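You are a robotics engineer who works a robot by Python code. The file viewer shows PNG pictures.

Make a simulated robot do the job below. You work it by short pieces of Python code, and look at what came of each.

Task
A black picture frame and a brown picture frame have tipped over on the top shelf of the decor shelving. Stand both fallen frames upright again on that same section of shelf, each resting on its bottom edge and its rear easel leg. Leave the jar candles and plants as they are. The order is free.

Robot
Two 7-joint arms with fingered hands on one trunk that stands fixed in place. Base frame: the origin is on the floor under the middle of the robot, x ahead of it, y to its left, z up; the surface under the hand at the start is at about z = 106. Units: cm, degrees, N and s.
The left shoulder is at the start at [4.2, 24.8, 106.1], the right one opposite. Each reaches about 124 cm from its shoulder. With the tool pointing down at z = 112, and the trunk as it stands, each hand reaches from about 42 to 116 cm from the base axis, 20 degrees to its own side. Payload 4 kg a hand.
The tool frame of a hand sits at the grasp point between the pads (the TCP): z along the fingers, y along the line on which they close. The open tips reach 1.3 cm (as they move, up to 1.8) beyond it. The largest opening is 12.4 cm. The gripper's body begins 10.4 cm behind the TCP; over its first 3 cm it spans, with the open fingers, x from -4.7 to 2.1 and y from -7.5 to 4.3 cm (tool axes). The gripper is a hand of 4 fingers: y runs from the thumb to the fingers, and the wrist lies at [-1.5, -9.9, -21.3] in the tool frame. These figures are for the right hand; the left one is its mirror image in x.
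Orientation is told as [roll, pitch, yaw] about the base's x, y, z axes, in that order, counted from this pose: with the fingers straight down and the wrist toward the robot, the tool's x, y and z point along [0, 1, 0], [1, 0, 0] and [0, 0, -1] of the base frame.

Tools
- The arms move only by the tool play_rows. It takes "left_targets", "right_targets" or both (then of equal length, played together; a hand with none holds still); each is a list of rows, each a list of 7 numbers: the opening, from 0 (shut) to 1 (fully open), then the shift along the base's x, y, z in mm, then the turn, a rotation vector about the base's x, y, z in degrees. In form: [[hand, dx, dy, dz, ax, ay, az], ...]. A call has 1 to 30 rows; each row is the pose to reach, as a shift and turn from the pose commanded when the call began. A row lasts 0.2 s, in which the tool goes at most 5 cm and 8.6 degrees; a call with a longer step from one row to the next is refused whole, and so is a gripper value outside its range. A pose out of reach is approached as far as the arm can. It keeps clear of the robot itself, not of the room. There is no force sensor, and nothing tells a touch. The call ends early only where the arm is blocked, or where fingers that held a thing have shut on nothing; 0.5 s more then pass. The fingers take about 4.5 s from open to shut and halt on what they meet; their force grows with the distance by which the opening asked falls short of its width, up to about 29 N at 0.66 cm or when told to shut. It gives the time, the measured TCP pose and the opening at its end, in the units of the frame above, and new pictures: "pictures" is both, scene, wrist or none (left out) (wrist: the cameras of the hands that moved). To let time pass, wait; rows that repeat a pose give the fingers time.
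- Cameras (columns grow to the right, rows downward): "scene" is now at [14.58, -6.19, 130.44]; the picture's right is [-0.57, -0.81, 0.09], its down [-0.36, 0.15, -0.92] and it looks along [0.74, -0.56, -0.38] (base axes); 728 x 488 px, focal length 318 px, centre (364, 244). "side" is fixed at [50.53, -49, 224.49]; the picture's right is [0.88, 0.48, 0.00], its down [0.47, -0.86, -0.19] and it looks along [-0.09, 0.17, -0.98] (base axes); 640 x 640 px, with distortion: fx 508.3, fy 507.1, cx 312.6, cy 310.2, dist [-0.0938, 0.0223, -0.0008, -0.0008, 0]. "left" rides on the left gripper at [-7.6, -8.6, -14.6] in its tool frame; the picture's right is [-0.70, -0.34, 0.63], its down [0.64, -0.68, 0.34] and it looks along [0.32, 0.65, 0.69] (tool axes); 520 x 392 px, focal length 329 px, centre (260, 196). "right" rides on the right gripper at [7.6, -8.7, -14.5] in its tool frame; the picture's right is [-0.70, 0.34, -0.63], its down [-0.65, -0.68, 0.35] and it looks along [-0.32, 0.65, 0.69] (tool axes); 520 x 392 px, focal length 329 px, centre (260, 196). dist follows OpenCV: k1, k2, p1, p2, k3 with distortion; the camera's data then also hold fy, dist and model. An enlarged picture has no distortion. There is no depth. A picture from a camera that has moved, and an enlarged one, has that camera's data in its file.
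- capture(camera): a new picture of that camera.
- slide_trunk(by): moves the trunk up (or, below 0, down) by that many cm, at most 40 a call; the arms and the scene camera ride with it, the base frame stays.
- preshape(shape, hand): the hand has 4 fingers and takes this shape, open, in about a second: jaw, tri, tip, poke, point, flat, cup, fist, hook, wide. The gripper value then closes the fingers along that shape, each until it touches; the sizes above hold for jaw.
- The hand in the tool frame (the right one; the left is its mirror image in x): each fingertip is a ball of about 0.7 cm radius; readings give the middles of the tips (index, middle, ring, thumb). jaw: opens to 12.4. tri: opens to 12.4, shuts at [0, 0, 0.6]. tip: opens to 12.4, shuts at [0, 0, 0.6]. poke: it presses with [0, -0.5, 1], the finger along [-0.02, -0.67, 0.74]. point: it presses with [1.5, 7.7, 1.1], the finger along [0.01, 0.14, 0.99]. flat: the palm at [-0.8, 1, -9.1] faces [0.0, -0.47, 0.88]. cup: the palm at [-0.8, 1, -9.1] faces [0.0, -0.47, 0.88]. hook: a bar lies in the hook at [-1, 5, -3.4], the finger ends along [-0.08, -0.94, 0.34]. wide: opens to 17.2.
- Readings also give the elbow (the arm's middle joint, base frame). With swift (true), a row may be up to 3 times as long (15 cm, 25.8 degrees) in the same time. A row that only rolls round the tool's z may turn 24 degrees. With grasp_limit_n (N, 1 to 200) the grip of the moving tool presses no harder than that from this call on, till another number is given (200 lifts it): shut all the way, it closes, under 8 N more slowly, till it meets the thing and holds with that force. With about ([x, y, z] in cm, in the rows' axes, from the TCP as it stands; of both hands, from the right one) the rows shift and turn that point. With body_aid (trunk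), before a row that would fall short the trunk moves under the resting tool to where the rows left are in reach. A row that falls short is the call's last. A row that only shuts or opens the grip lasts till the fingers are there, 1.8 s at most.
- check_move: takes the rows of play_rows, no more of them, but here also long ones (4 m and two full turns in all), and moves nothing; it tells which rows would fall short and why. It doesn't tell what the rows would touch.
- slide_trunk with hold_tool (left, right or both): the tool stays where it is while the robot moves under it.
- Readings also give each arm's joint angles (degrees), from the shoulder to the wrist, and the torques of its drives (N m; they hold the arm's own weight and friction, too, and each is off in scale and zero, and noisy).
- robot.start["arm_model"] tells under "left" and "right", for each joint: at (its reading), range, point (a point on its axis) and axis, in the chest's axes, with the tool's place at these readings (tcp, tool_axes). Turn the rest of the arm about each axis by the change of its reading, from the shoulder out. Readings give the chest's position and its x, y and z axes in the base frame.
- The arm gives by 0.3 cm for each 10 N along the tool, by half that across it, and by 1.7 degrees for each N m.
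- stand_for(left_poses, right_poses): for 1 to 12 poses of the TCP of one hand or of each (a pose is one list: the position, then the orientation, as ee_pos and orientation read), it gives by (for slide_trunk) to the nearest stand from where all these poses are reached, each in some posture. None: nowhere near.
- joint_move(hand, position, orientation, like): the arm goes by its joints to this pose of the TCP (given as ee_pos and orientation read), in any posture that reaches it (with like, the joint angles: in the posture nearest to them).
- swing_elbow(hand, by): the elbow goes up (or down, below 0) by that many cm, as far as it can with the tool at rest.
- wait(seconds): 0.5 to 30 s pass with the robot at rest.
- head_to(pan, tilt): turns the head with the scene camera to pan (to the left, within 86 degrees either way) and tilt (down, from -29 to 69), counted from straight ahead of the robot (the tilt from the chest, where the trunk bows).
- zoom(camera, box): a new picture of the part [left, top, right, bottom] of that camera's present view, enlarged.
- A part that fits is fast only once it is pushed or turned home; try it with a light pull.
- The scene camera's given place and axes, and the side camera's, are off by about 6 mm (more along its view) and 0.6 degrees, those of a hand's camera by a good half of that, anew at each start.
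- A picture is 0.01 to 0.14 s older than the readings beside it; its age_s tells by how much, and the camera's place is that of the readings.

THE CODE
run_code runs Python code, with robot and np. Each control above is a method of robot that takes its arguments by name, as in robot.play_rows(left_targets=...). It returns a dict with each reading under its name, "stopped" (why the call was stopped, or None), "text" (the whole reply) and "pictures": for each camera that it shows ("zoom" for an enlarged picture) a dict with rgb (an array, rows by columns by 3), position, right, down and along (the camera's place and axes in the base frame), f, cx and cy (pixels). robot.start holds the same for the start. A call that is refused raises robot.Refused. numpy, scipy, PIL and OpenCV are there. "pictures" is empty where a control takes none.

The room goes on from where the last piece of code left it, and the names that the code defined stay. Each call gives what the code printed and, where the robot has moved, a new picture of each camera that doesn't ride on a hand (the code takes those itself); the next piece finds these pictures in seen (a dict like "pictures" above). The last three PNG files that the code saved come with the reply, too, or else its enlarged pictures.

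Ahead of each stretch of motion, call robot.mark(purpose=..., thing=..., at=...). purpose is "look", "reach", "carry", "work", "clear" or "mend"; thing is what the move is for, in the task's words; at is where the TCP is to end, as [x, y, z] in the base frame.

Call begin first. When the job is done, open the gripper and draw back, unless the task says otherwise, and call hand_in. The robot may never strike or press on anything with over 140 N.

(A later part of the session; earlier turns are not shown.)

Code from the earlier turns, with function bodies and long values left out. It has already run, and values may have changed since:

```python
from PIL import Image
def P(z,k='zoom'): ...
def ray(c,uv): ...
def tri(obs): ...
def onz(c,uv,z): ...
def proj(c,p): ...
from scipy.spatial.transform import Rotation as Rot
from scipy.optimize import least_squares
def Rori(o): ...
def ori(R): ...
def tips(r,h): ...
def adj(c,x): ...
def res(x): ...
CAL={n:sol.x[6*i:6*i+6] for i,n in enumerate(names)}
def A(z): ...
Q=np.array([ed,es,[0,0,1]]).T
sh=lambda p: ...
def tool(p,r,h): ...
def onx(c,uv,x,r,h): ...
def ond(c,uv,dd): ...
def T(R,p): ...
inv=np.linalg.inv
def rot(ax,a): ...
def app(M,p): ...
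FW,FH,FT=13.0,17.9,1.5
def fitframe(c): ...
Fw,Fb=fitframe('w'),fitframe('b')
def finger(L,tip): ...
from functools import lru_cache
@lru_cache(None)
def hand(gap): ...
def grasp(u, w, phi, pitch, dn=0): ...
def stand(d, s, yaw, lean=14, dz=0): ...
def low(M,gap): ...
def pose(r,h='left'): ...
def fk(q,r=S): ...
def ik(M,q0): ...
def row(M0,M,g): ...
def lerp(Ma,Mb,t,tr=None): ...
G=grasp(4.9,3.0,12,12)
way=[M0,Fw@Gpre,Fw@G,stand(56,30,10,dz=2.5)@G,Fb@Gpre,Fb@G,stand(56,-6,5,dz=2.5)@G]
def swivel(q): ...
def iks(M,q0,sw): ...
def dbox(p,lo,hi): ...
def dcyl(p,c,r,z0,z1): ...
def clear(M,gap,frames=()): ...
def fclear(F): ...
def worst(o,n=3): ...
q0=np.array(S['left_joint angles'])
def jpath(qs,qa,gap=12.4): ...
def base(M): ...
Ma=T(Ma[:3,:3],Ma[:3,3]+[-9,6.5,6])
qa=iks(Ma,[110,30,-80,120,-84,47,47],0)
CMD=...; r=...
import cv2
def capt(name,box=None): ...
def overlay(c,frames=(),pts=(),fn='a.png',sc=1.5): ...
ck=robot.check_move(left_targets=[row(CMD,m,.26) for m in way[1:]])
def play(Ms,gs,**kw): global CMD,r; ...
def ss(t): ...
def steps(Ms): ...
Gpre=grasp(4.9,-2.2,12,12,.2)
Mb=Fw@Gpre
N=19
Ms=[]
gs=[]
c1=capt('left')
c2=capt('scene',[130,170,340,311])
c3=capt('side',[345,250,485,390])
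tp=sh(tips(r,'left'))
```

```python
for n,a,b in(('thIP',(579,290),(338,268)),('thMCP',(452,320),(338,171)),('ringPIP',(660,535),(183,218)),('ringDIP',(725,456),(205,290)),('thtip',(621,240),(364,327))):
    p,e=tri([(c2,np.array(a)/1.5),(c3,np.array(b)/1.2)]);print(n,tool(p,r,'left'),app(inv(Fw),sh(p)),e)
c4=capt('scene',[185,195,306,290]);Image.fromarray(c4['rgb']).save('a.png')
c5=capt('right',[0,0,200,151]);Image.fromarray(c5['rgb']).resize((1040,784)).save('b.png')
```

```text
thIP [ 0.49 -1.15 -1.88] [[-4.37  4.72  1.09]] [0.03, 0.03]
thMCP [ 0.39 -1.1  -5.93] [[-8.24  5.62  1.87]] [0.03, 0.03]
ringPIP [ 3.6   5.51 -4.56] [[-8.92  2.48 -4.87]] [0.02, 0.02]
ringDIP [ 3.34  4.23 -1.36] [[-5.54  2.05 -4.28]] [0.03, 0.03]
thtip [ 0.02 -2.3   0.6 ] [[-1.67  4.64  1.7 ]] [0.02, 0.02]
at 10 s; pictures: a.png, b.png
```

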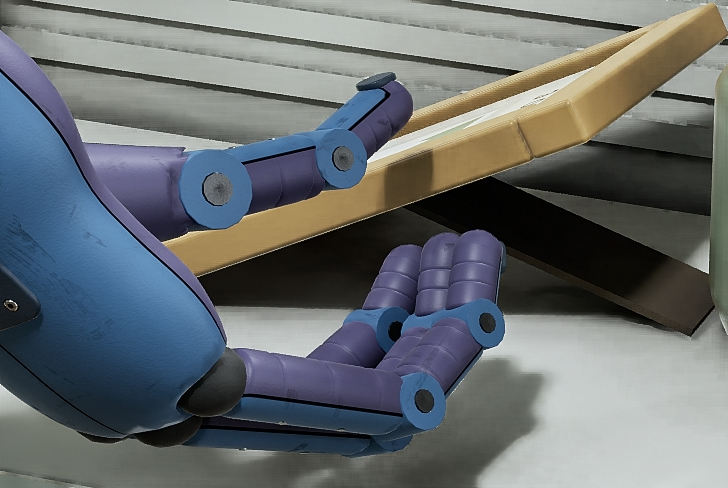

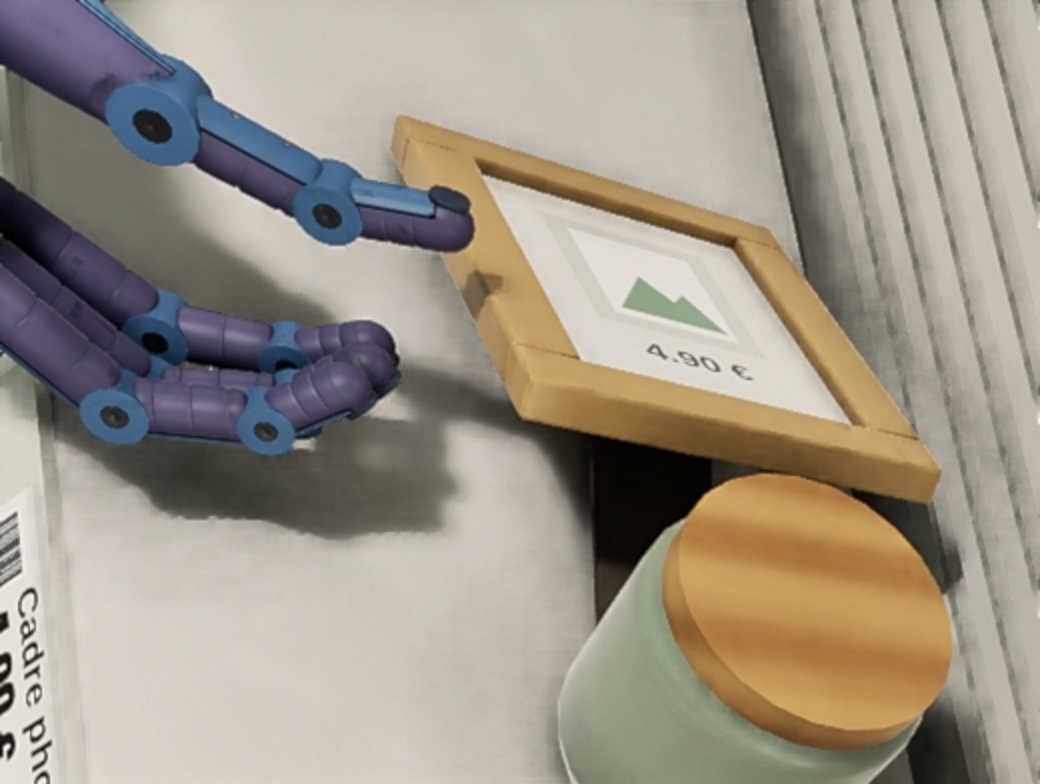

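```python
@lru_cache(None)
def hand(gap):
    y=gap/2+.69;o=[]
    for x0,x1,L,z in((-1.2,-.8,(5.5,3.05,2.3),.5),(.9,.9,(6.1,3.4,2.4),.5),(3.0,2.6,(5.5,3.25,2.3),0.)):
        p=finger(L,[y,z]);xs=np.array([x0,.5*(x0+x1),.8*x1+.2*x0,x1]);rs=np.array([1.15,.95,.8,.72]);q=np.c_[xs,p,rs]
        o+=list(q)+list(.5*(q[1:]+q[:-1]))
    k=(gap-3.24)/9.16
    q=np.array([[-1.1,-2.4,-11.1,1.6],[-.7,-1.1-3.3*k,-5.95-.3*k,1.25],[-.3,-y-.1+1.22,-1.88-.6*k,.92],[0,-y-.1,.72-.6*k,.8]])
    o+=list(q)+list(.5*(q[1:]+q[:-1]))
    for x in(-.3,1.2,2.7):
        for yy,zz in((2,-11.2),(0,-13),(-2.5,-14.5)): o.append([x,yy,zz,2.1])
    o+=[[1.5,-5.6,-16,3.6],[1.5,-9.9,-21.3,4.6],[-7.6,-8.6,-14.6,2.2],[-4,-7.5,-16,1.2]]
    return np.array(o)
def grasp(u,w,phi,pitch,dn=0):
    y=np.array([0,0,-1.]);z=np.array([np.cos(np.radians(phi)),-np.sin(np.radians(phi)),0]);x=np.cross(y,z)
    R=np.c_[x,y,z]@rot([1,0,0],-pitch)
    return T(R,np.array([w,u,-FT-.7+dn])-R@[0,1.66,.52])
for u in(5.5,6,6.5,7):
  for phi in(0,5):
    print(u,phi,low(Fw@grasp(u,1.3,phi,24),3.2),low(stand(56,30,0)@grasp(u,1.3,phi,24),3.4))
G=grasp(6.3,1.35,2,24);Gpre=grasp(6.3,-3.0,2,24)
way=[CMD,Fw@Gpre,Fw@G,stand(56,31,0,dz=2.5)@G,Fb@Gpre,Fb@G,stand(56,-6,0,dz=2.5)@G]
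print(swivel(r['left_joint angles']))
for sw in(-10,6):
  q=r['left_joint angles']
  for k,(a,b) in enumerate(zip(way[:-1],way[1:])):
        qs=[]
        for t in np.linspace(0,1,13)[1:]:
            q=iks(lerp(a,b,t),q,sw);qs.append(q)
        qs=np.array(qs)
        print(sw,k,q.round(0),fk(q)[1].round(0),'q6',qs[:,5].min().round(0),qs[:,5].max().round(0))
print(robot.check_move(left_targets=[row(CMD,m,.26) for m in way[1:]])['text'])
print(app(G,hand(3.2)[[3,10,17,23,24],:3]))
```

```text
5.5 0 (np.float64(2.48), 8) (np.float64(1.12), 15)
5.5 5 (np.float64(2.26), 8) (np.float64(1.63), 16)
6 0 (np.float64(2.26), 8) (np.float64(1.61), 15)
6 5 (np.float64(2.04), 8) (np.float64(2.11), 16)
6.5 0 (np.float64(2.03), 8) (np.float64(2.09), 15)
6.5 5 (np.float64(1.81), 8) (np.float64(2.6), 16)
7 0 (np.float64(1.81), 8) (np.float64(2.58), 15)
7 5 (np.float64(1.59), 8) (np.float64(3.08), 16)
6.1450523961102155
-10 0 [104.  24. -69. 113. -80.  70.  51.] [  7.  68. 112.] q6 57.0 70.0
-10 1 [104.  20. -70. 107. -81.  70.  49.] [ 10.  66. 112.] q6 70.0 70.0
-10 2 [ 98.  36. -74. 110. -85.  27. -85.] [ -3.  71. 106.] q6 27.0 69.0
-10 3 [ 104.  -16.  -64.  118. -107.   88.  101.] [ 32.  42. 112.] q6 31.0 88.0
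-10 4 [ 104.  -16.  -65.  114. -107.   85.   97.] [ 32.  42. 112.] q6 85.0 87.0
-10 5 [  97.    4.  -74.  121. -142.   51.  -26.] [ 22.  58. 106.] q6 51.0 88.0
6 0 [118.  27. -85. 113. -70.  57.  47.] [  3.  67. 122.] q6 43.0 57.0
6 1 [117.  23. -85. 107. -70.  57.  45.] [  6.  66. 122.] q6 57.0 57.0
6 2 [113.  37. -94. 110. -69.  14. -93.] [ -5.  71. 117.] q6 14.0 55.0
6 3 [ 116.  -11.  -70.  118. -100.   74.  104.] [ 29.  45. 122.] q6 18.0 74.0
6 4 [ 116.  -11.  -72.  114. -100.   71.  100.] [ 29.  44. 122.] q6 71.0 74.0
6 5 [ 111.    7.  -84.  121. -146.   42.  -10.] [ 19.  58. 117.] q6 42.0 75.0
every row is in reach
left fingertips at the last pose, as now bent (base frame): [[41.3, -42.1, 115.1], [41.1, -41.7, 113.5], [41.1, -41.0, 111.9], [36.8, -40.5, 115.3]]
[[ 1.1   7.11 -2.77]
 [ 1.04  5.41 -2.77]
 [ 0.53  3.73 -2.56]
 [ 0.32  6.64  1.36]
 [ 3.18  6.24  1.42]]
at 10 s; pictures: scene, side
```

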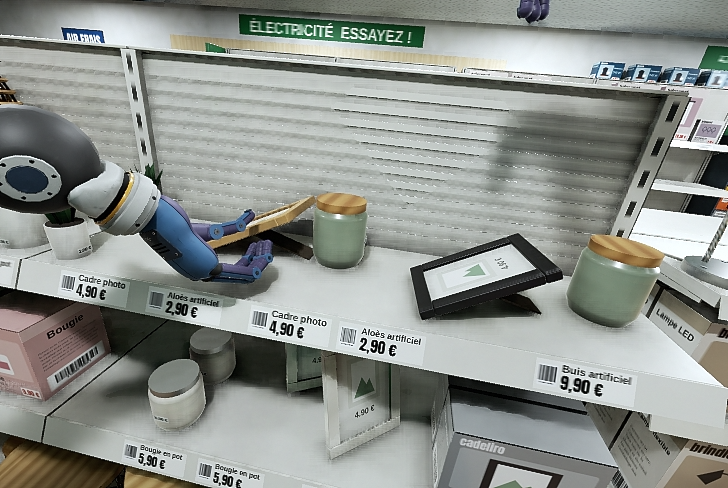

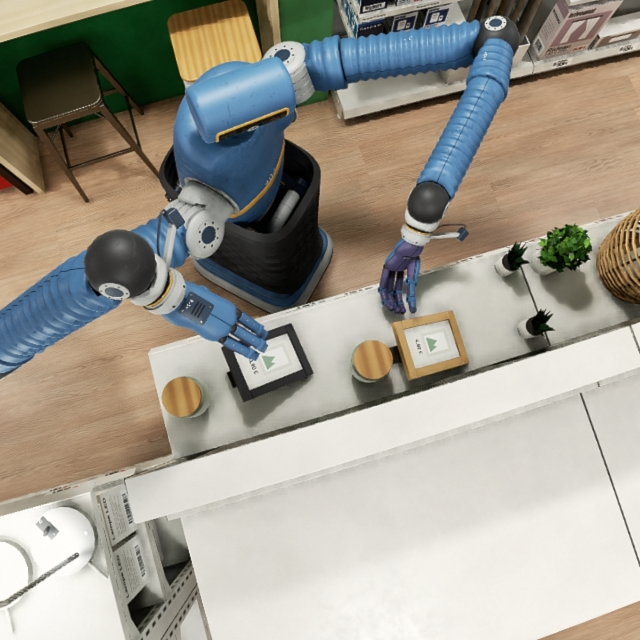

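```python
N=8;Ms=[]
for i in range(1,N+1):
    t=i/N;Ms.append(lerp(CMD,Fw@G,ss(t),ss(t*1.5)))
    print(i,worst(clear(Ms[-1],3.2,[Fw])))
print(steps(Ms))
assert min(min(clear(M,3.2,[Fw]).values()) for M in Ms)>.3
robot.mark(purpose='reach',thing='brown picture frame',at=base(Fw@G))
play(Ms+[Ms[-1]]*2,[.26]*N+[0,0])
def views(F,b1=[130,170,340,311],b2=[345,250,485,390],b3=[0,0,200,151]):
    global c1,c2,c3,c4
    c1=capt('left');c2=capt('scene',b1);c3=capt('side',b2);c4=adj(capt('right',b3),CAL['right'])
    tp=sh(tips(r,'left'))
    overlay(c4,F,tp,'a.png',2);overlay(c2,F,tp,'b.png',1.5);overlay(c3,F,tp,'c.png',1.5)
    print(app(inv(F[0]),tp))
views([Fw])
```

```text
1 shelf 1.3 fr0 1.4 leg0 6.5
2 fr0 1.0 shelf 1.6 leg0 6.2
3 fr0 0.8 shelf 1.8 leg0 5.7
4 fr0 0.6 shelf 2.1 leg0 5.0
5 fr0 0.5 shelf 2.2 leg0 4.3
6 fr0 0.3 shelf 2.1 leg0 3.6
7 fr0 0.3 shelf 2.1 leg0 3.1
8 fr0 0.3 shelf 2.0 leg0 3.0
(np.float64(0.8195964707015133), np.float64(4.32137604284977))
stopped None t 13.7 gap 1.15 q [119.3, 23.6, -86.9, 108.1, -69.1, 55.2, 45.0] tips [[-0.75, 1.24, 0.51], [0.89, 1.3, 0.54], [2.48, 1.43, 0.04], [0.11, -1.36, 0.67]] tq [42.48, -3.01, 13.18, -4.09, -0.76, -0.31, 0.44] elbow [  5.58  65.61 123.41]
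err [-0.07  0.08  0.03] [ 0.08 -0.16  0.21]
[[ 1.47  7.1  -1.75]
 [ 1.42  5.46 -1.82]
 [ 0.86  3.89 -1.74]
 [ 2.64  6.2   0.56]]
at 14 s; pictures: scene, side, a.png, b.png, c.png
```

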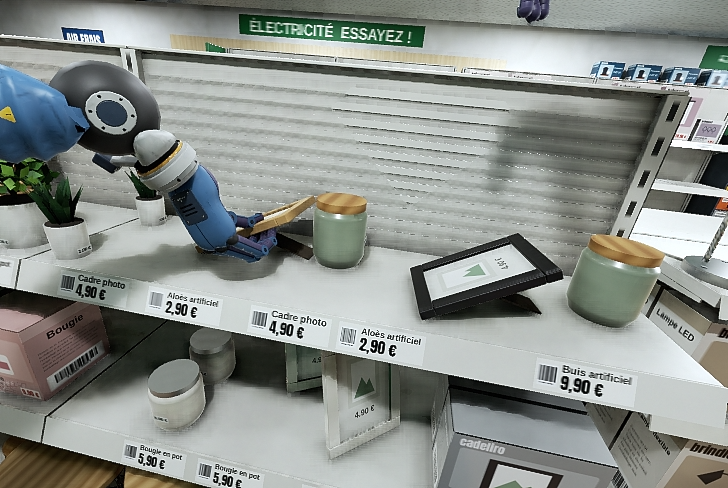

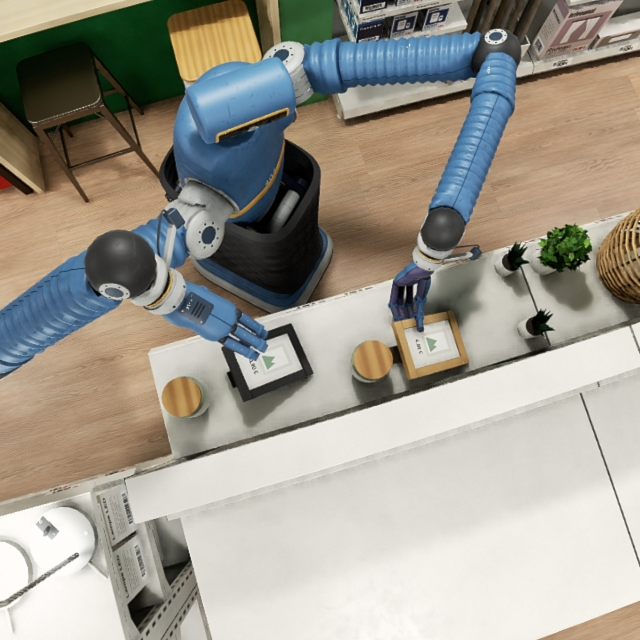

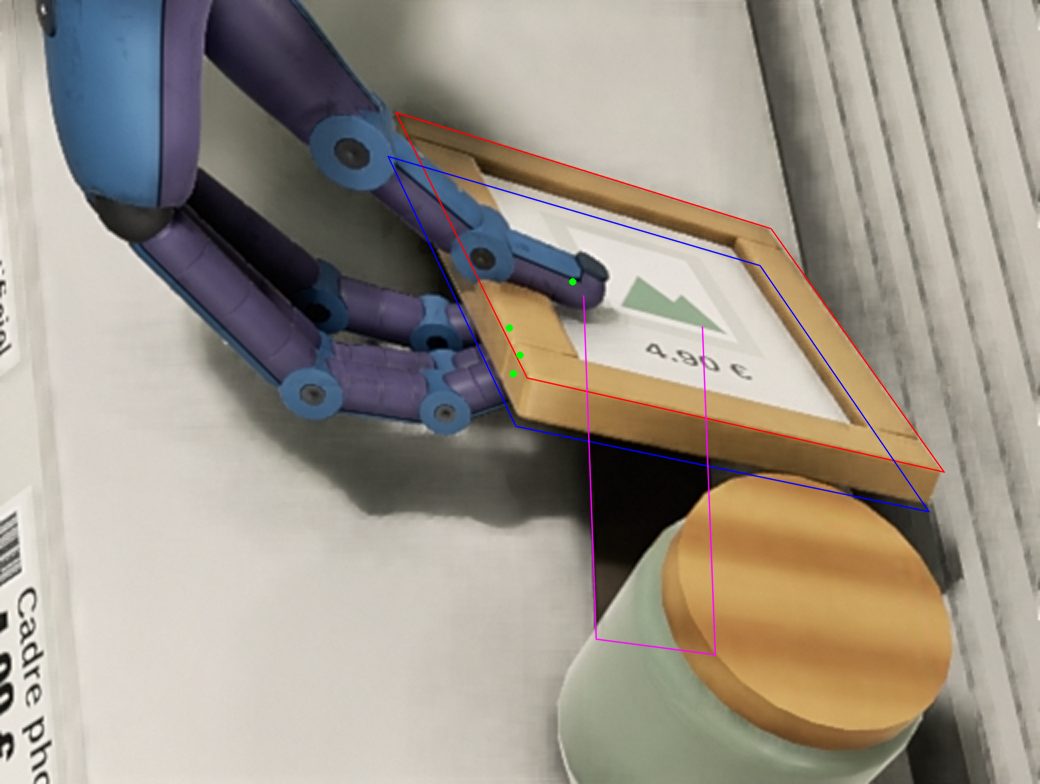

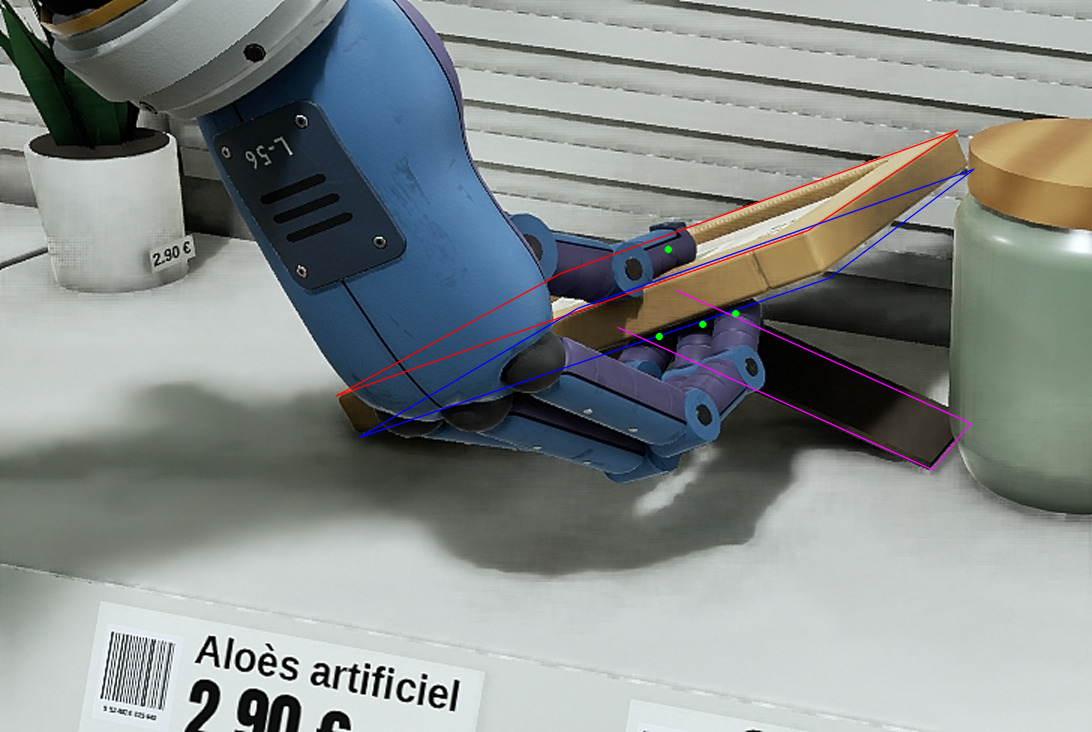

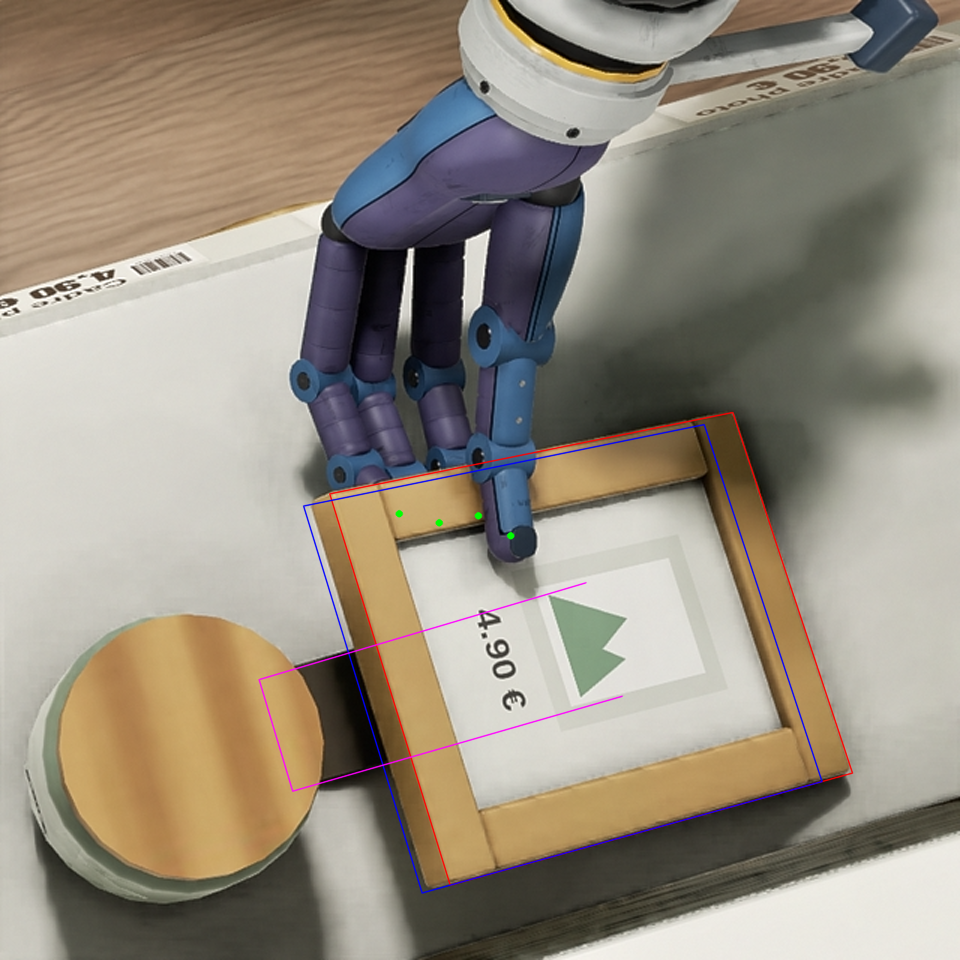

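```python
CEN=T(np.eye(3),[FW/2,FH/2,-FT/2])
def carry(Fa,Fe,N,bump,delay=.12):
    out=[]
    for i in range(1,N+1):
        t=i/N;C=lerp(Fa@CEN,Fe@CEN,ss(t),ss((t-delay)/(1-delay)))
        C[:3,3]+=np.array(bump)*ss(t/.3)*ss((1-t)/.45);out.append(C@inv(CEN))
    return out
Fe=stand(56.5,31.5,3,dz=2.0)
Fs=carry(Fw,Fe,30,[-1.0,2.5,6.0],.1);Ms=[F@G for F in Fs];print(steps(Ms))
for i,(F,M) in enumerate(zip(Fs,Ms)):
    if i<6 or i%2: print(i,M[:3,3].round(1),'| F',worst(fclear(F)),'| H',worst(clear(M,1.5)))
print(robot.check_move(left_targets=[row(CMD,m,0) for m in Ms])['text'])
```

```text
(np.float64(1.202015336939547), np.float64(6.958340510335878))
0 [ 59.8  29.5 112.3] | F jar1 0.1 shelf 0.2 wall 1.7 | H shelf 2.7 jar1 6.0 pl1 6.7
1 [ 59.7  29.7 112.9] | F jar1 0.4 shelf 0.8 wall 1.9 | H shelf 3.3 jar1 6.3 pl1 6.7
2 [ 59.4  30.1 113.8] | F jar1 0.7 shelf 1.7 wall 2.1 | H shelf 4.2 jar1 6.7 pl1 6.8
3 [ 59.1  30.5 114.8] | F jar1 1.2 wall 2.3 shelf 2.7 | H shelf 5.2 pl1 7.0 jar1 7.2
4 [ 58.7  30.9 115.9] | F jar1 1.6 wall 2.5 shelf 3.7 | H shelf 6.1 pl1 7.4 jar1 7.8
5 [ 58.3  31.4 116.8] | F jar1 2.0 wall 2.7 shelf 4.5 | H shelf 6.9 pl1 7.9 jar1 8.5
7 [ 57.4  32.2 118.1] | F wall 2.7 jar1 2.9 shelf 5.4 | H shelf 7.6 pl1 8.9 jar1 9.8
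9 [ 56.6  32.7 118.1] | F wall 2.5 jar1 3.6 shelf 5.0 | H shelf 7.0 pl1 9.3 bush 10.3
11 [ 56.   33.3 117.9] | F wall 2.5 jar1 3.8 shelf 4.3 | H shelf 6.2 pl1 9.6 bush 10.4
13 [ 55.4  34.1 117.7] | F wall 2.8 jar1 3.4 shelf 3.7 | H shelf 5.7 pl1 9.8 bush 10.3
15 [ 55.1  35.  117.6] | F shelf 3.5 jar1 3.5 wall 3.6 | H shelf 5.2 pl1 8.1 bush 10.3
17 [ 55.   35.9 117.5] | F shelf 3.4 jar1 4.3 wall 4.9 | H shelf 5.0 pl1 5.8 bush 10.3
19 [ 55.2  36.5 117.1] | F shelf 3.2 jar1 5.3 wall 6.4 | H pl1 3.9 shelf 4.7 bush 9.9
21 [ 55.6  36.8 116.4] | F shelf 2.9 jar1 5.9 wall 8.0 | H pl1 2.6 shelf 4.5 bush 8.6
23 [ 56.   36.8 115.7] | F shelf 2.6 jar1 6.0 wall 9.4 | H pl1 1.8 shelf 4.4 bush 7.8
25 [ 56.4  36.7 115. ] | F shelf 2.3 jar1 5.8 wall 8.9 | H pl1 1.3 shelf 4.3 bush 7.4
27 [ 56.7  36.5 114.6] | F shelf 2.1 jar1 5.6 wall 8.6 | H pl1 1.2 shelf 4.2 bush 7.2
29 [ 56.8  36.5 114.4] | F shelf 2.0 jar1 5.5 wall 8.5 | H pl1 1.2 shelf 4.2 bush 7.2
every row is in reach
left fingertips at the last pose, as now bent (base frame): [[67.0, -15.2, 114.8], [66.9, -14.9, 113.2], [66.9, -14.2, 111.6], [64.4, -14.5, 114.5]]
at 14 s; pictures: scene, side
```

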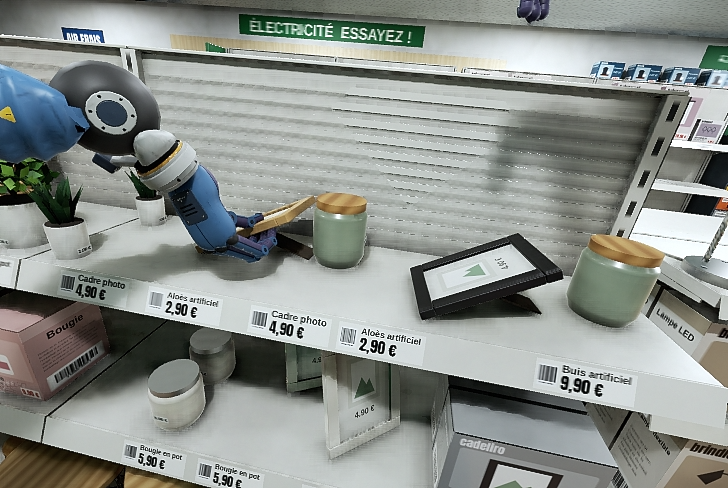

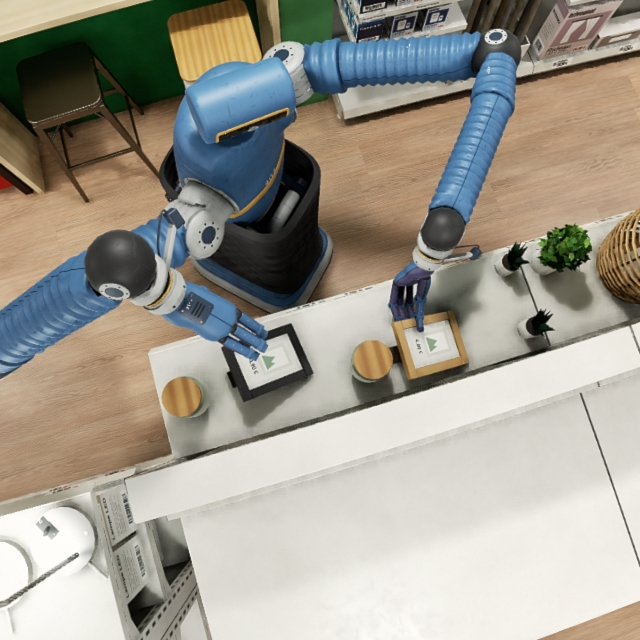

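```python
Fe=stand(54.8,29.5,7,dz=2.0)
Fs=carry(Fw,Fe,30,[-1.2,3.0,6.0],.13);Ms=[F@G for F in Fs];print(steps(Ms))
for i,(F,M) in enumerate(zip(Fs,Ms)):
    if i%3==2: print(i,M[:3,3].round(1),'| F',worst(fclear(F)),'| H',worst(clear(M,1.5)))
print('retreat',worst(clear(stand(54.8,29.5,7)@grasp(6.3,-3.5,2,24),4.5)))
robot.mark(purpose='carry',thing='brown picture frame',at=base(stand(54.8,29.5,7)@G))
play(Ms[:7],[0]*7)
views([pose(r)@inv(G)],[110,130,340,284])
```

```text
(np.float64(1.2778517734425328), np.float64(7.081017856533619))
2 [ 59.3  30.1 113.8] | F jar1 0.8 shelf 1.7 wall 2.2 | H shelf 4.2 pl1 6.7 jar1 6.8
5 [ 58.   31.5 117. ] | F jar1 2.1 wall 3.2 shelf 4.8 | H shelf 7.2 pl1 7.9 jar1 8.7
8 [ 56.5  32.4 118.5] | F jar1 3.3 wall 3.5 shelf 5.7 | H shelf 8.0 pl1 9.5 jar1 10.5
11 [ 55.2  32.8 118.2] | F wall 3.6 jar1 4.0 shelf 4.6 | H shelf 6.8 pl1 10.3 bush 11.2
14 [ 54.1  33.7 117.9] | F jar1 3.4 shelf 3.7 wall 4.3 | H shelf 5.9 pl1 11.1 bush 11.8
17 [ 53.5  34.8 117.7] | F shelf 3.4 jar1 4.3 wall 6.0 | H shelf 5.2 pl1 8.1 bush 12.4
20 [ 53.6  35.2 116.8] | F shelf 3.0 jar1 5.5 wall 8.3 | H shelf 4.7 pl1 5.7 bush 11.6
23 [ 54.   35.1 115.7] | F shelf 2.5 jar1 5.6 wall 10.8 | H pl1 4.3 shelf 4.4 bush 10.3
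26 [ 54.5  34.7 114.8] | F shelf 2.2 jar1 5.1 wall 10.3 | H pl1 4.1 shelf 4.3 bush 10.1
29 [ 54.7  34.5 114.4] | F shelf 2.0 jar1 5.0 wall 10.1 | H pl1 4.1 shelf 4.2 bush 10.1
retreat pl1 -0.5 shelf 2.1 bush 5.5
stopped None t 15.7 gap 1.26 q [121.8, 27.0, -83.9, 107.9, -66.2, 59.3, 39.2] tips [[-0.51, 1.33, 0.62], [0.89, 1.13, 0.46], [2.44, 1.04, -0.01], [-0.29, -1.15, 0.8]] tq [42.41, -1.3, 12.69, -4.92, -0.98, -1.02, 0.16] elbow [  2.08  65.67 125.3 ]
err [-0.02  0.04 -0.2 ] [-0.03  0.05 -0.01]
[[ 1.59  6.8  -1.94]
 [ 1.48  5.4  -1.69]
 [ 1.03  3.87 -1.42]
 [ 2.76  6.54  0.25]]
at 16 s; pictures: scene, side, a.png, b.png, c.png
```

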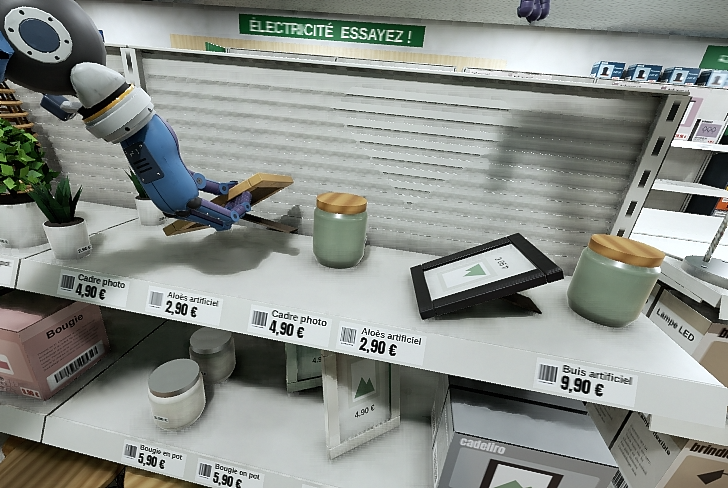

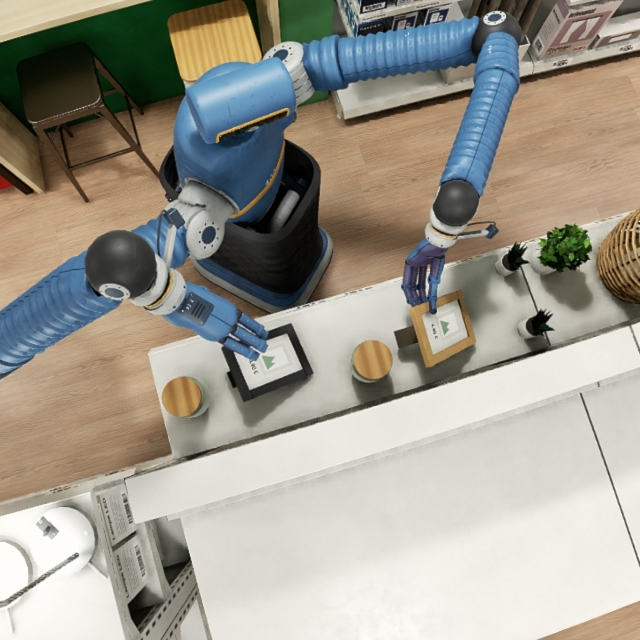

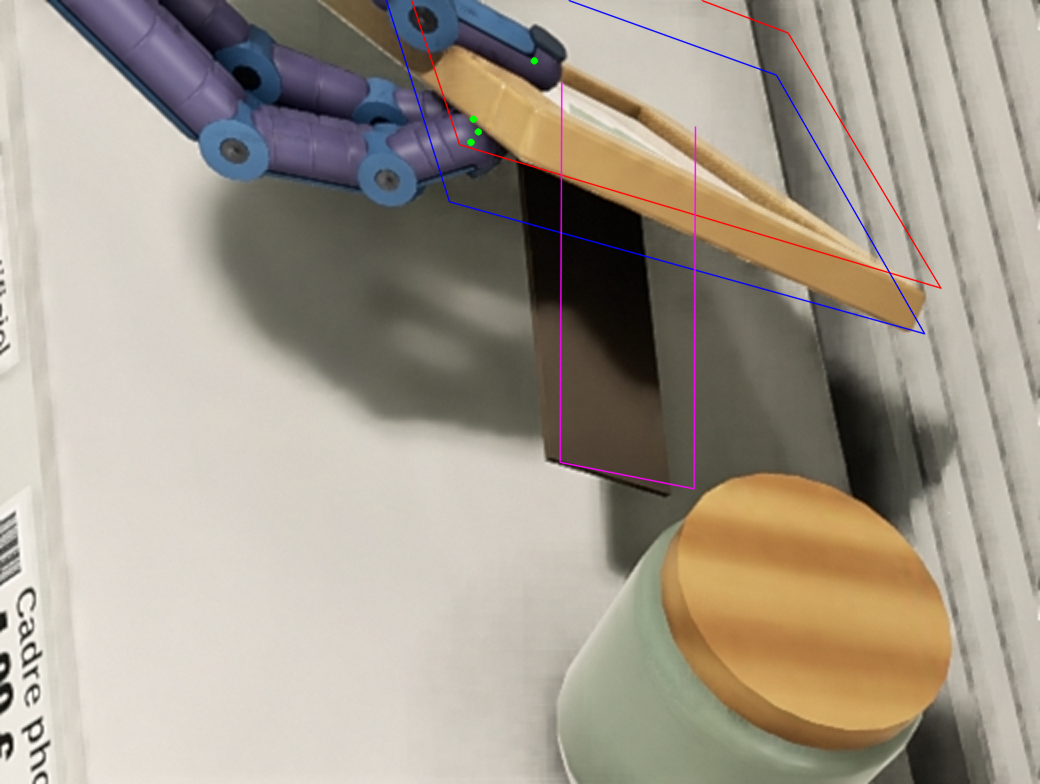

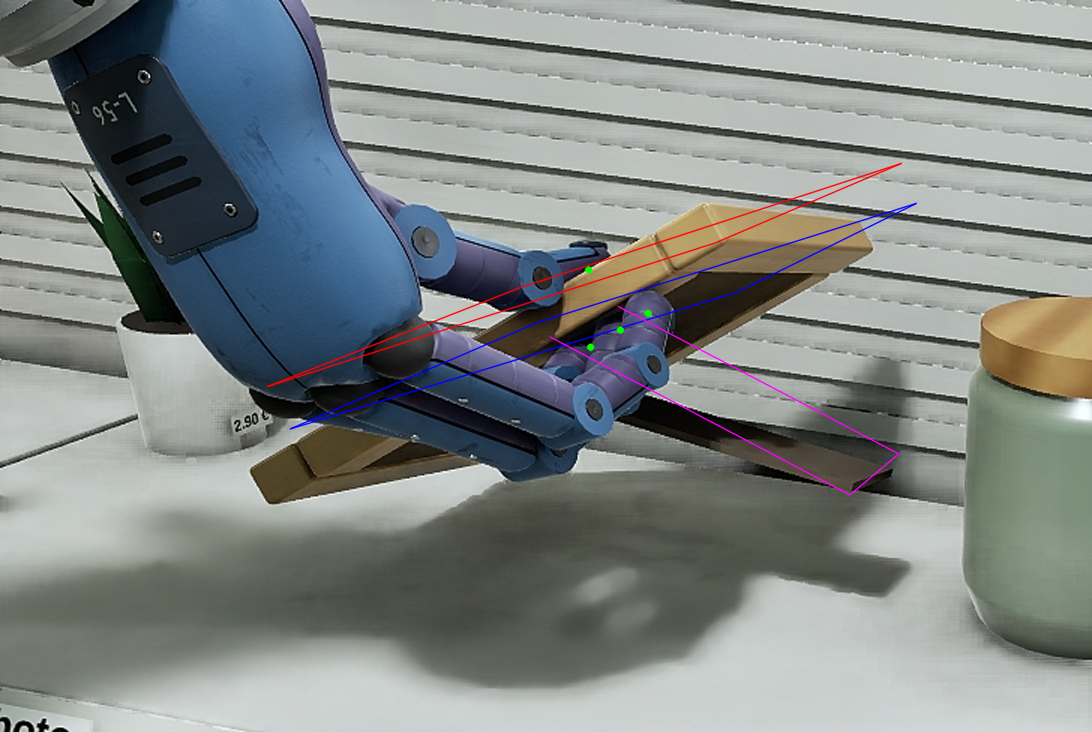

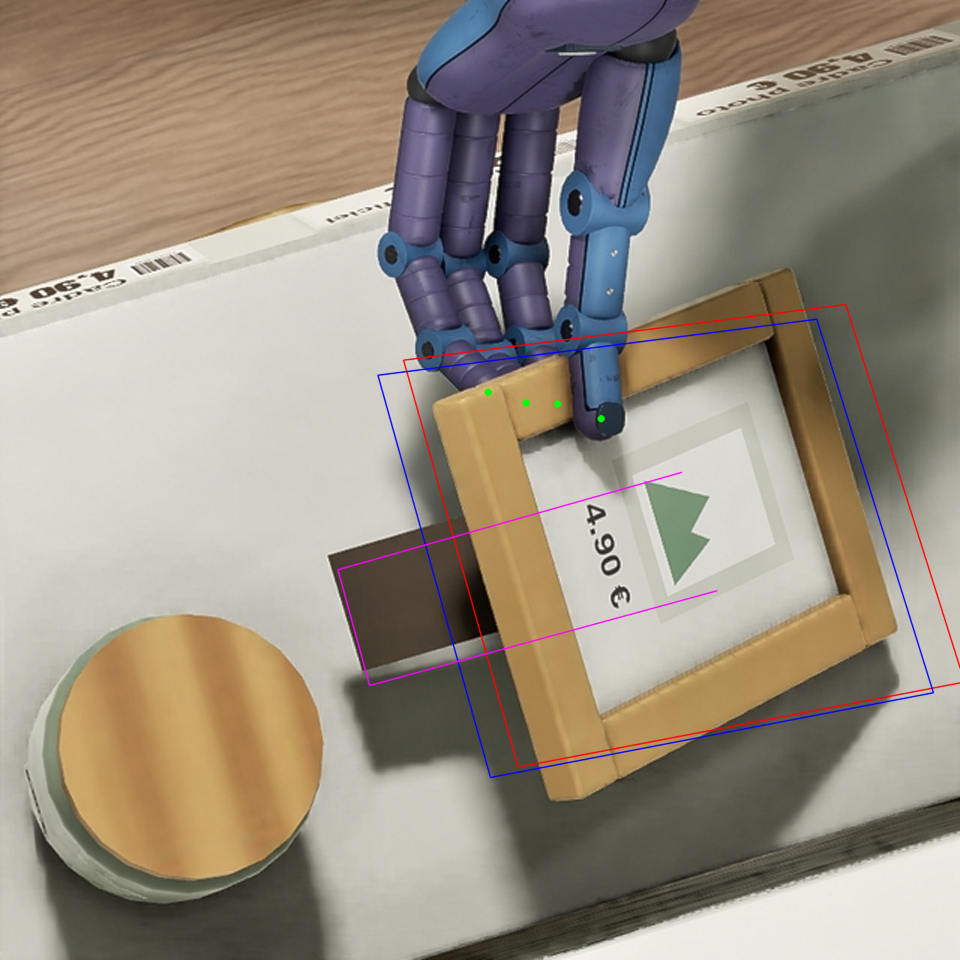

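```python
MP={'TL':[.08,FH-.1,-.05],'TR':[FW-.08,FH-.1,-.05],'BL':[.08,.1,-.05],'BR':[FW-.08,.1,-.05],
'TLb':[.08,FH-.1,-1.35],'TRb':[FW-.08,FH-.1,-1.35],'BLb':[.08,.1,-1.35],'BRb':[FW-.08,.1,-1.35],
'lL':[4.5,1.9,-9.25],'lR':[8.5,1.9,-9.25],'mL':[4.72,7.8,-.52],'mR':[8.35,7.8,-.52],'pk':[6.1,10.76,-.52]}
def fitpose(F0,obs):
    def mk(x): return F0@T(Rot.from_rotvec(x[3:],degrees=True).as_matrix(),x[:3])
    def f(x):
        F=mk(x);return np.concatenate([(proj(c,app(F,[MP[k] for k in d])@Q.T)-np.array(list(d.values()))/sc).ravel() for c,sc,d in obs])
    s=least_squares(f,np.zeros(6),loss='soft_l1',f_scale=2);print('rms px',np.sqrt(np.mean(s.fun**2)).round(2),'max',np.abs(s.fun).max().round(1));return mk(s.x)
F1=fitpose(pose(r)@inv(G),[(c3,1.5,dict(TL=(790,268),TR=(897,630),BL=(470,392),BR=(583,798),BLb=(432,404),BRb=(552,800),lL=(328,555),lR=(361,670),mL=(645,481),mR=(675,585),pk=(709,497))),
(c2,1.5,dict(TL=(249,468),TLb=(270,504),BL=(706,203),BLb=(728,238),BR=(857,214),BRb=(874,249),lL=(852,488),lR=(893,472))),
(c4,2,dict(BL=(533,108),BLb=(520,160),BR=(926,291),BRb=(908,331),lL=(547,459),lR=(669,494)))])
def report(F):
    for k in('TLb','TRb','BLb','BRb','lL','lR'):print(k,app(F,MP[k])[0])
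    Gm=inv(F)@pose(r)
    print('tips in frame',app(inv(F),sh(tips(r,'left'))));print('frame turn in hand (w,u,n)',Rot.from_matrix(G[:3,:3]@Gm[:3,:3].T).as_rotvec(degrees=True));return Gm
G1=report(F1)
old=c3
c3=capt('side',[345,250,485,390]);overlay(c3,[F1],[],'c.png');c1=capt('left');overlay(c1,[F1],[],'a.png',2)
print(np.abs(old['rgb'].astype(float)-c3['rgb']).mean())
```

```text
rms px 1.48 max 4.6
TLb [ 54.65  41.49 110.31]
TRb [ 67.21  41.71 107.62]
BLb [ 57.01  26.93 120.1 ]
BRb [ 69.56  27.16 117.42]
lL [ 59.81  24.   111.81]
lR [ 63.72  24.07 110.98]
tips in frame [[ 1.58  6.28 -1.73]
 [ 1.18  4.91 -1.82]
 [ 0.43  3.48 -1.96]
 [ 2.2   5.39  0.51]]
frame turn in hand (w,u,n) [-11.59  10.87  11.14]
0.82166748046875
at 16 s; pictures: c.png, a.png
```

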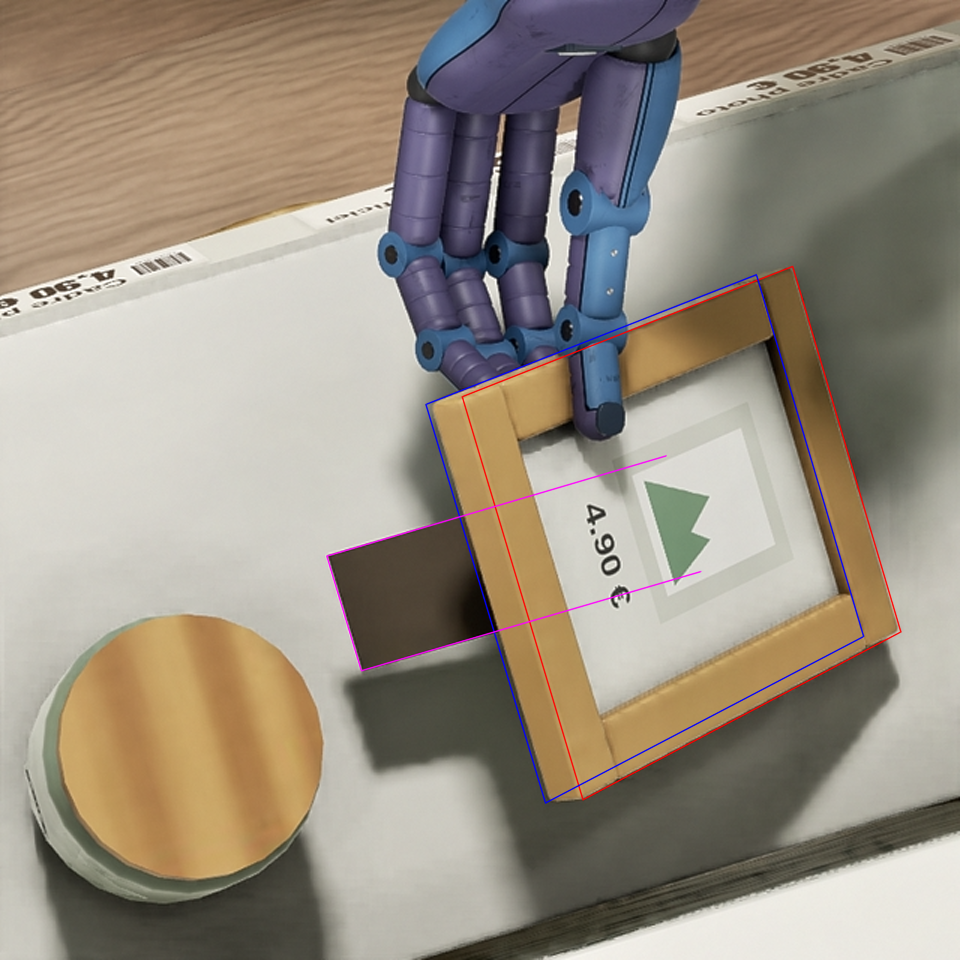

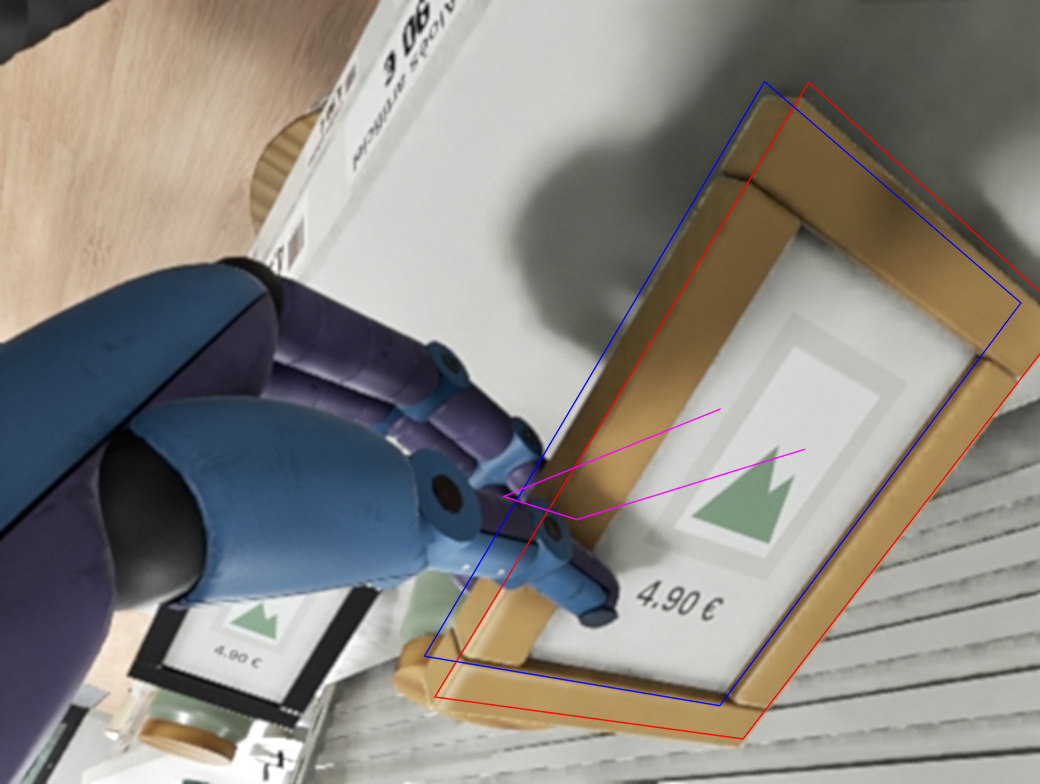

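```python
PIV=T(np.eye(3),[1.2,5.5,-.7])
def Gvar(rv,Gb=None):
    Gb=T(np.eye(3),[0,-.5,0])@G if Gb is None else Gb
    return inv(PIV@T(Rot.from_rotvec(rv,degrees=True).as_matrix(),[0,0,0])@inv(PIV))@Gb
Fe=stand(54.8,29.5,7,dz=2.3);Gend=Gvar([-5,3,-2]);Me=Fe@Gend
N=22;Ms=[]
for i in range(1,N+1):
    t=i/N;s=.75*ss(t)+.25*t;M=lerp(CMD,Me,ss(t),s);M[:3,3]+=np.array([-1.8,1.0,1.6])*np.sin(np.pi*s);Ms.append(M)
print(steps(Ms))
for i,M in enumerate(Ms):
    if i%2: print(i,M[:3,3].round(1),'|',' | '.join(worst(fclear(M@inv(g)),2) for g in(G1,Gend,Gvar([-5,5,-18]))),'| H',worst(clear(M,1.5),2))
print(robot.check_move(left_targets=[row(CMD,m,0) for m in Ms])['text'])
```

```text
(np.float64(0.4794430423168014), np.float64(7.583181000353071))
1 [ 57.2  32.1 117.9] | shelf 2.9 jar1 3.0 | jar1 2.6 wall 2.7 | wall 0.4 jar1 1.9 | H shelf 7.6 pl1 8.9
3 [ 56.6  32.5 118. ] | jar1 3.7 wall 4.4 | wall 2.3 jar1 3.2 | wall 0.4 jar1 2.8 | H shelf 7.1 pl1 9.4
5 [ 55.9  33.  118.1] | wall 3.7 jar1 4.7 | wall 2.2 jar1 4.1 | wall 0.8 jar1 3.1 | H shelf 6.5 pl1 10.0
7 [ 55.1  33.5 118.1] | wall 3.2 shelf 4.2 | wall 2.5 jar1 3.7 | wall 1.7 jar1 3.0 | H shelf 6.0 pl1 10.6
9 [ 54.5  34.  117.8] | wall 3.2 shelf 3.7 | jar1 3.4 wall 3.5 | shelf 2.9 wall 3.1 | H shelf 5.3 pl1 9.8
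11 [ 54.1  34.3 117.3] | jar1 3.2 shelf 3.2 | shelf 3.2 jar1 3.8 | shelf 2.3 jar1 4.4 | H shelf 4.6 pl1 8.1
13 [ 53.9  34.5 116.6] | shelf 2.8 jar1 3.2 | shelf 2.8 jar1 4.7 | shelf 1.8 jar1 4.6 | H shelf 4.1 pl1 6.4
15 [ 54.   34.6 115.8] | shelf 2.5 jar1 3.7 | shelf 2.5 jar1 5.1 | shelf 1.4 jar1 4.4 | H shelf 3.8 pl1 5.2
17 [ 54.2  34.6 115. ] | shelf 2.3 jar1 4.1 | shelf 2.4 jar1 5.1 | shelf 0.9 jar1 3.9 | H shelf 3.7 pl1 4.4
19 [ 54.4  34.5 114.5] | shelf 2.2 jar1 4.3 | shelf 2.3 jar1 5.0 | shelf 0.0 jar1 3.5 | H shelf 3.6 pl1 4.0
21 [ 54.6  34.5 114.2] | shelf 2.2 jar1 4.3 | shelf 2.3 jar1 5.0 | shelf -0.8 jar1 3.3 | H shelf 3.7 pl1 3.8
every row is in reach
left fingertips at the last pose, as now bent (base frame): [[64.2, -15.1, 114.4], [63.8, -14.8, 113.1], [63.7, -14.2, 111.5], [61.7, -14.6, 114.5]]
at 16 s; pictures: scene, side
```

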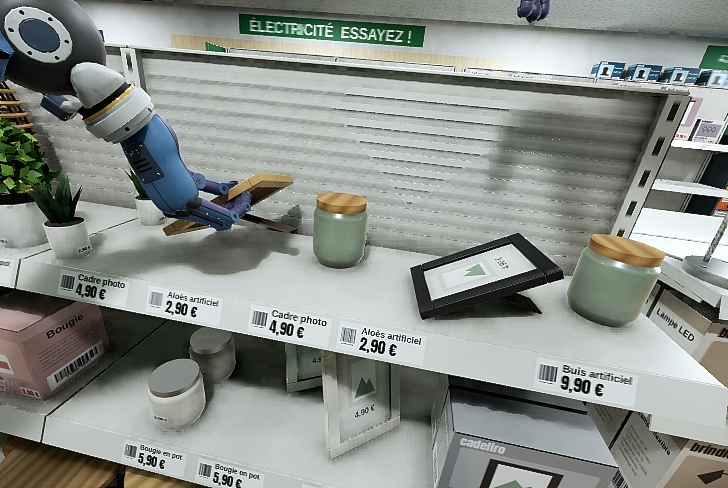

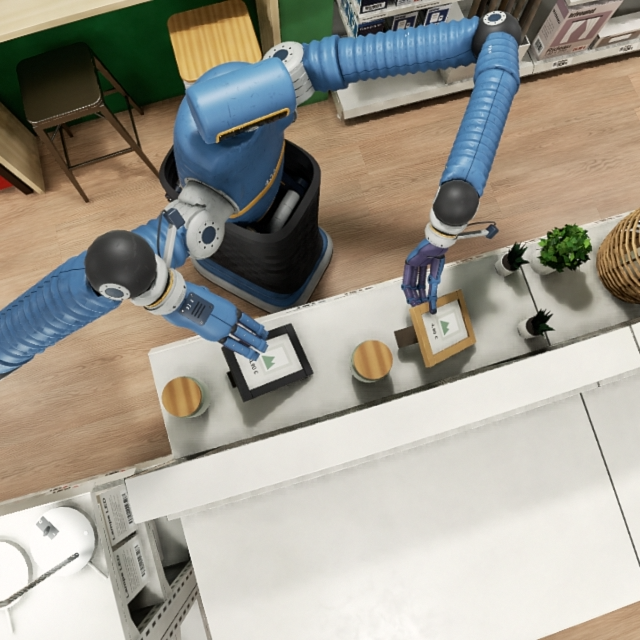

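```python
play(Ms[:20],[0]*20)
views([pose(r)@inv(Gend)],[70,100,370,301],[345,250,485,390],[0,0,200,151])
overlay(c1,[pose(r)@inv(Gend)],[],'a.png',2)
```

```text
stopped None t 20.2 gap 0.8 q [111.6, 40.4, -92.8, 119.1, -126.7, 13.3, -32.3] tips [[-1.02, 1.06, 0.54], [0.88, 1.38, 0.58], [2.61, 1.61, 0.2], [0.7, -1.14, 0.65]] tq [41.84, -3.89, 15.17, -2.17, -1.01, -0.92, 0.4] elbow [ -7.3   71.39 115.27]
err [-0.02 -0.01  0.03] [-0.04 -0.05  0.23]
[[ 1.65  6.9  -1.52]
 [ 1.57  5.04 -2.  ]
 [ 1.14  3.32 -2.23]
 [ 2.55  5.02  0.34]]
at 20 s; pictures: scene, side, b.png, c.png, a.png
```

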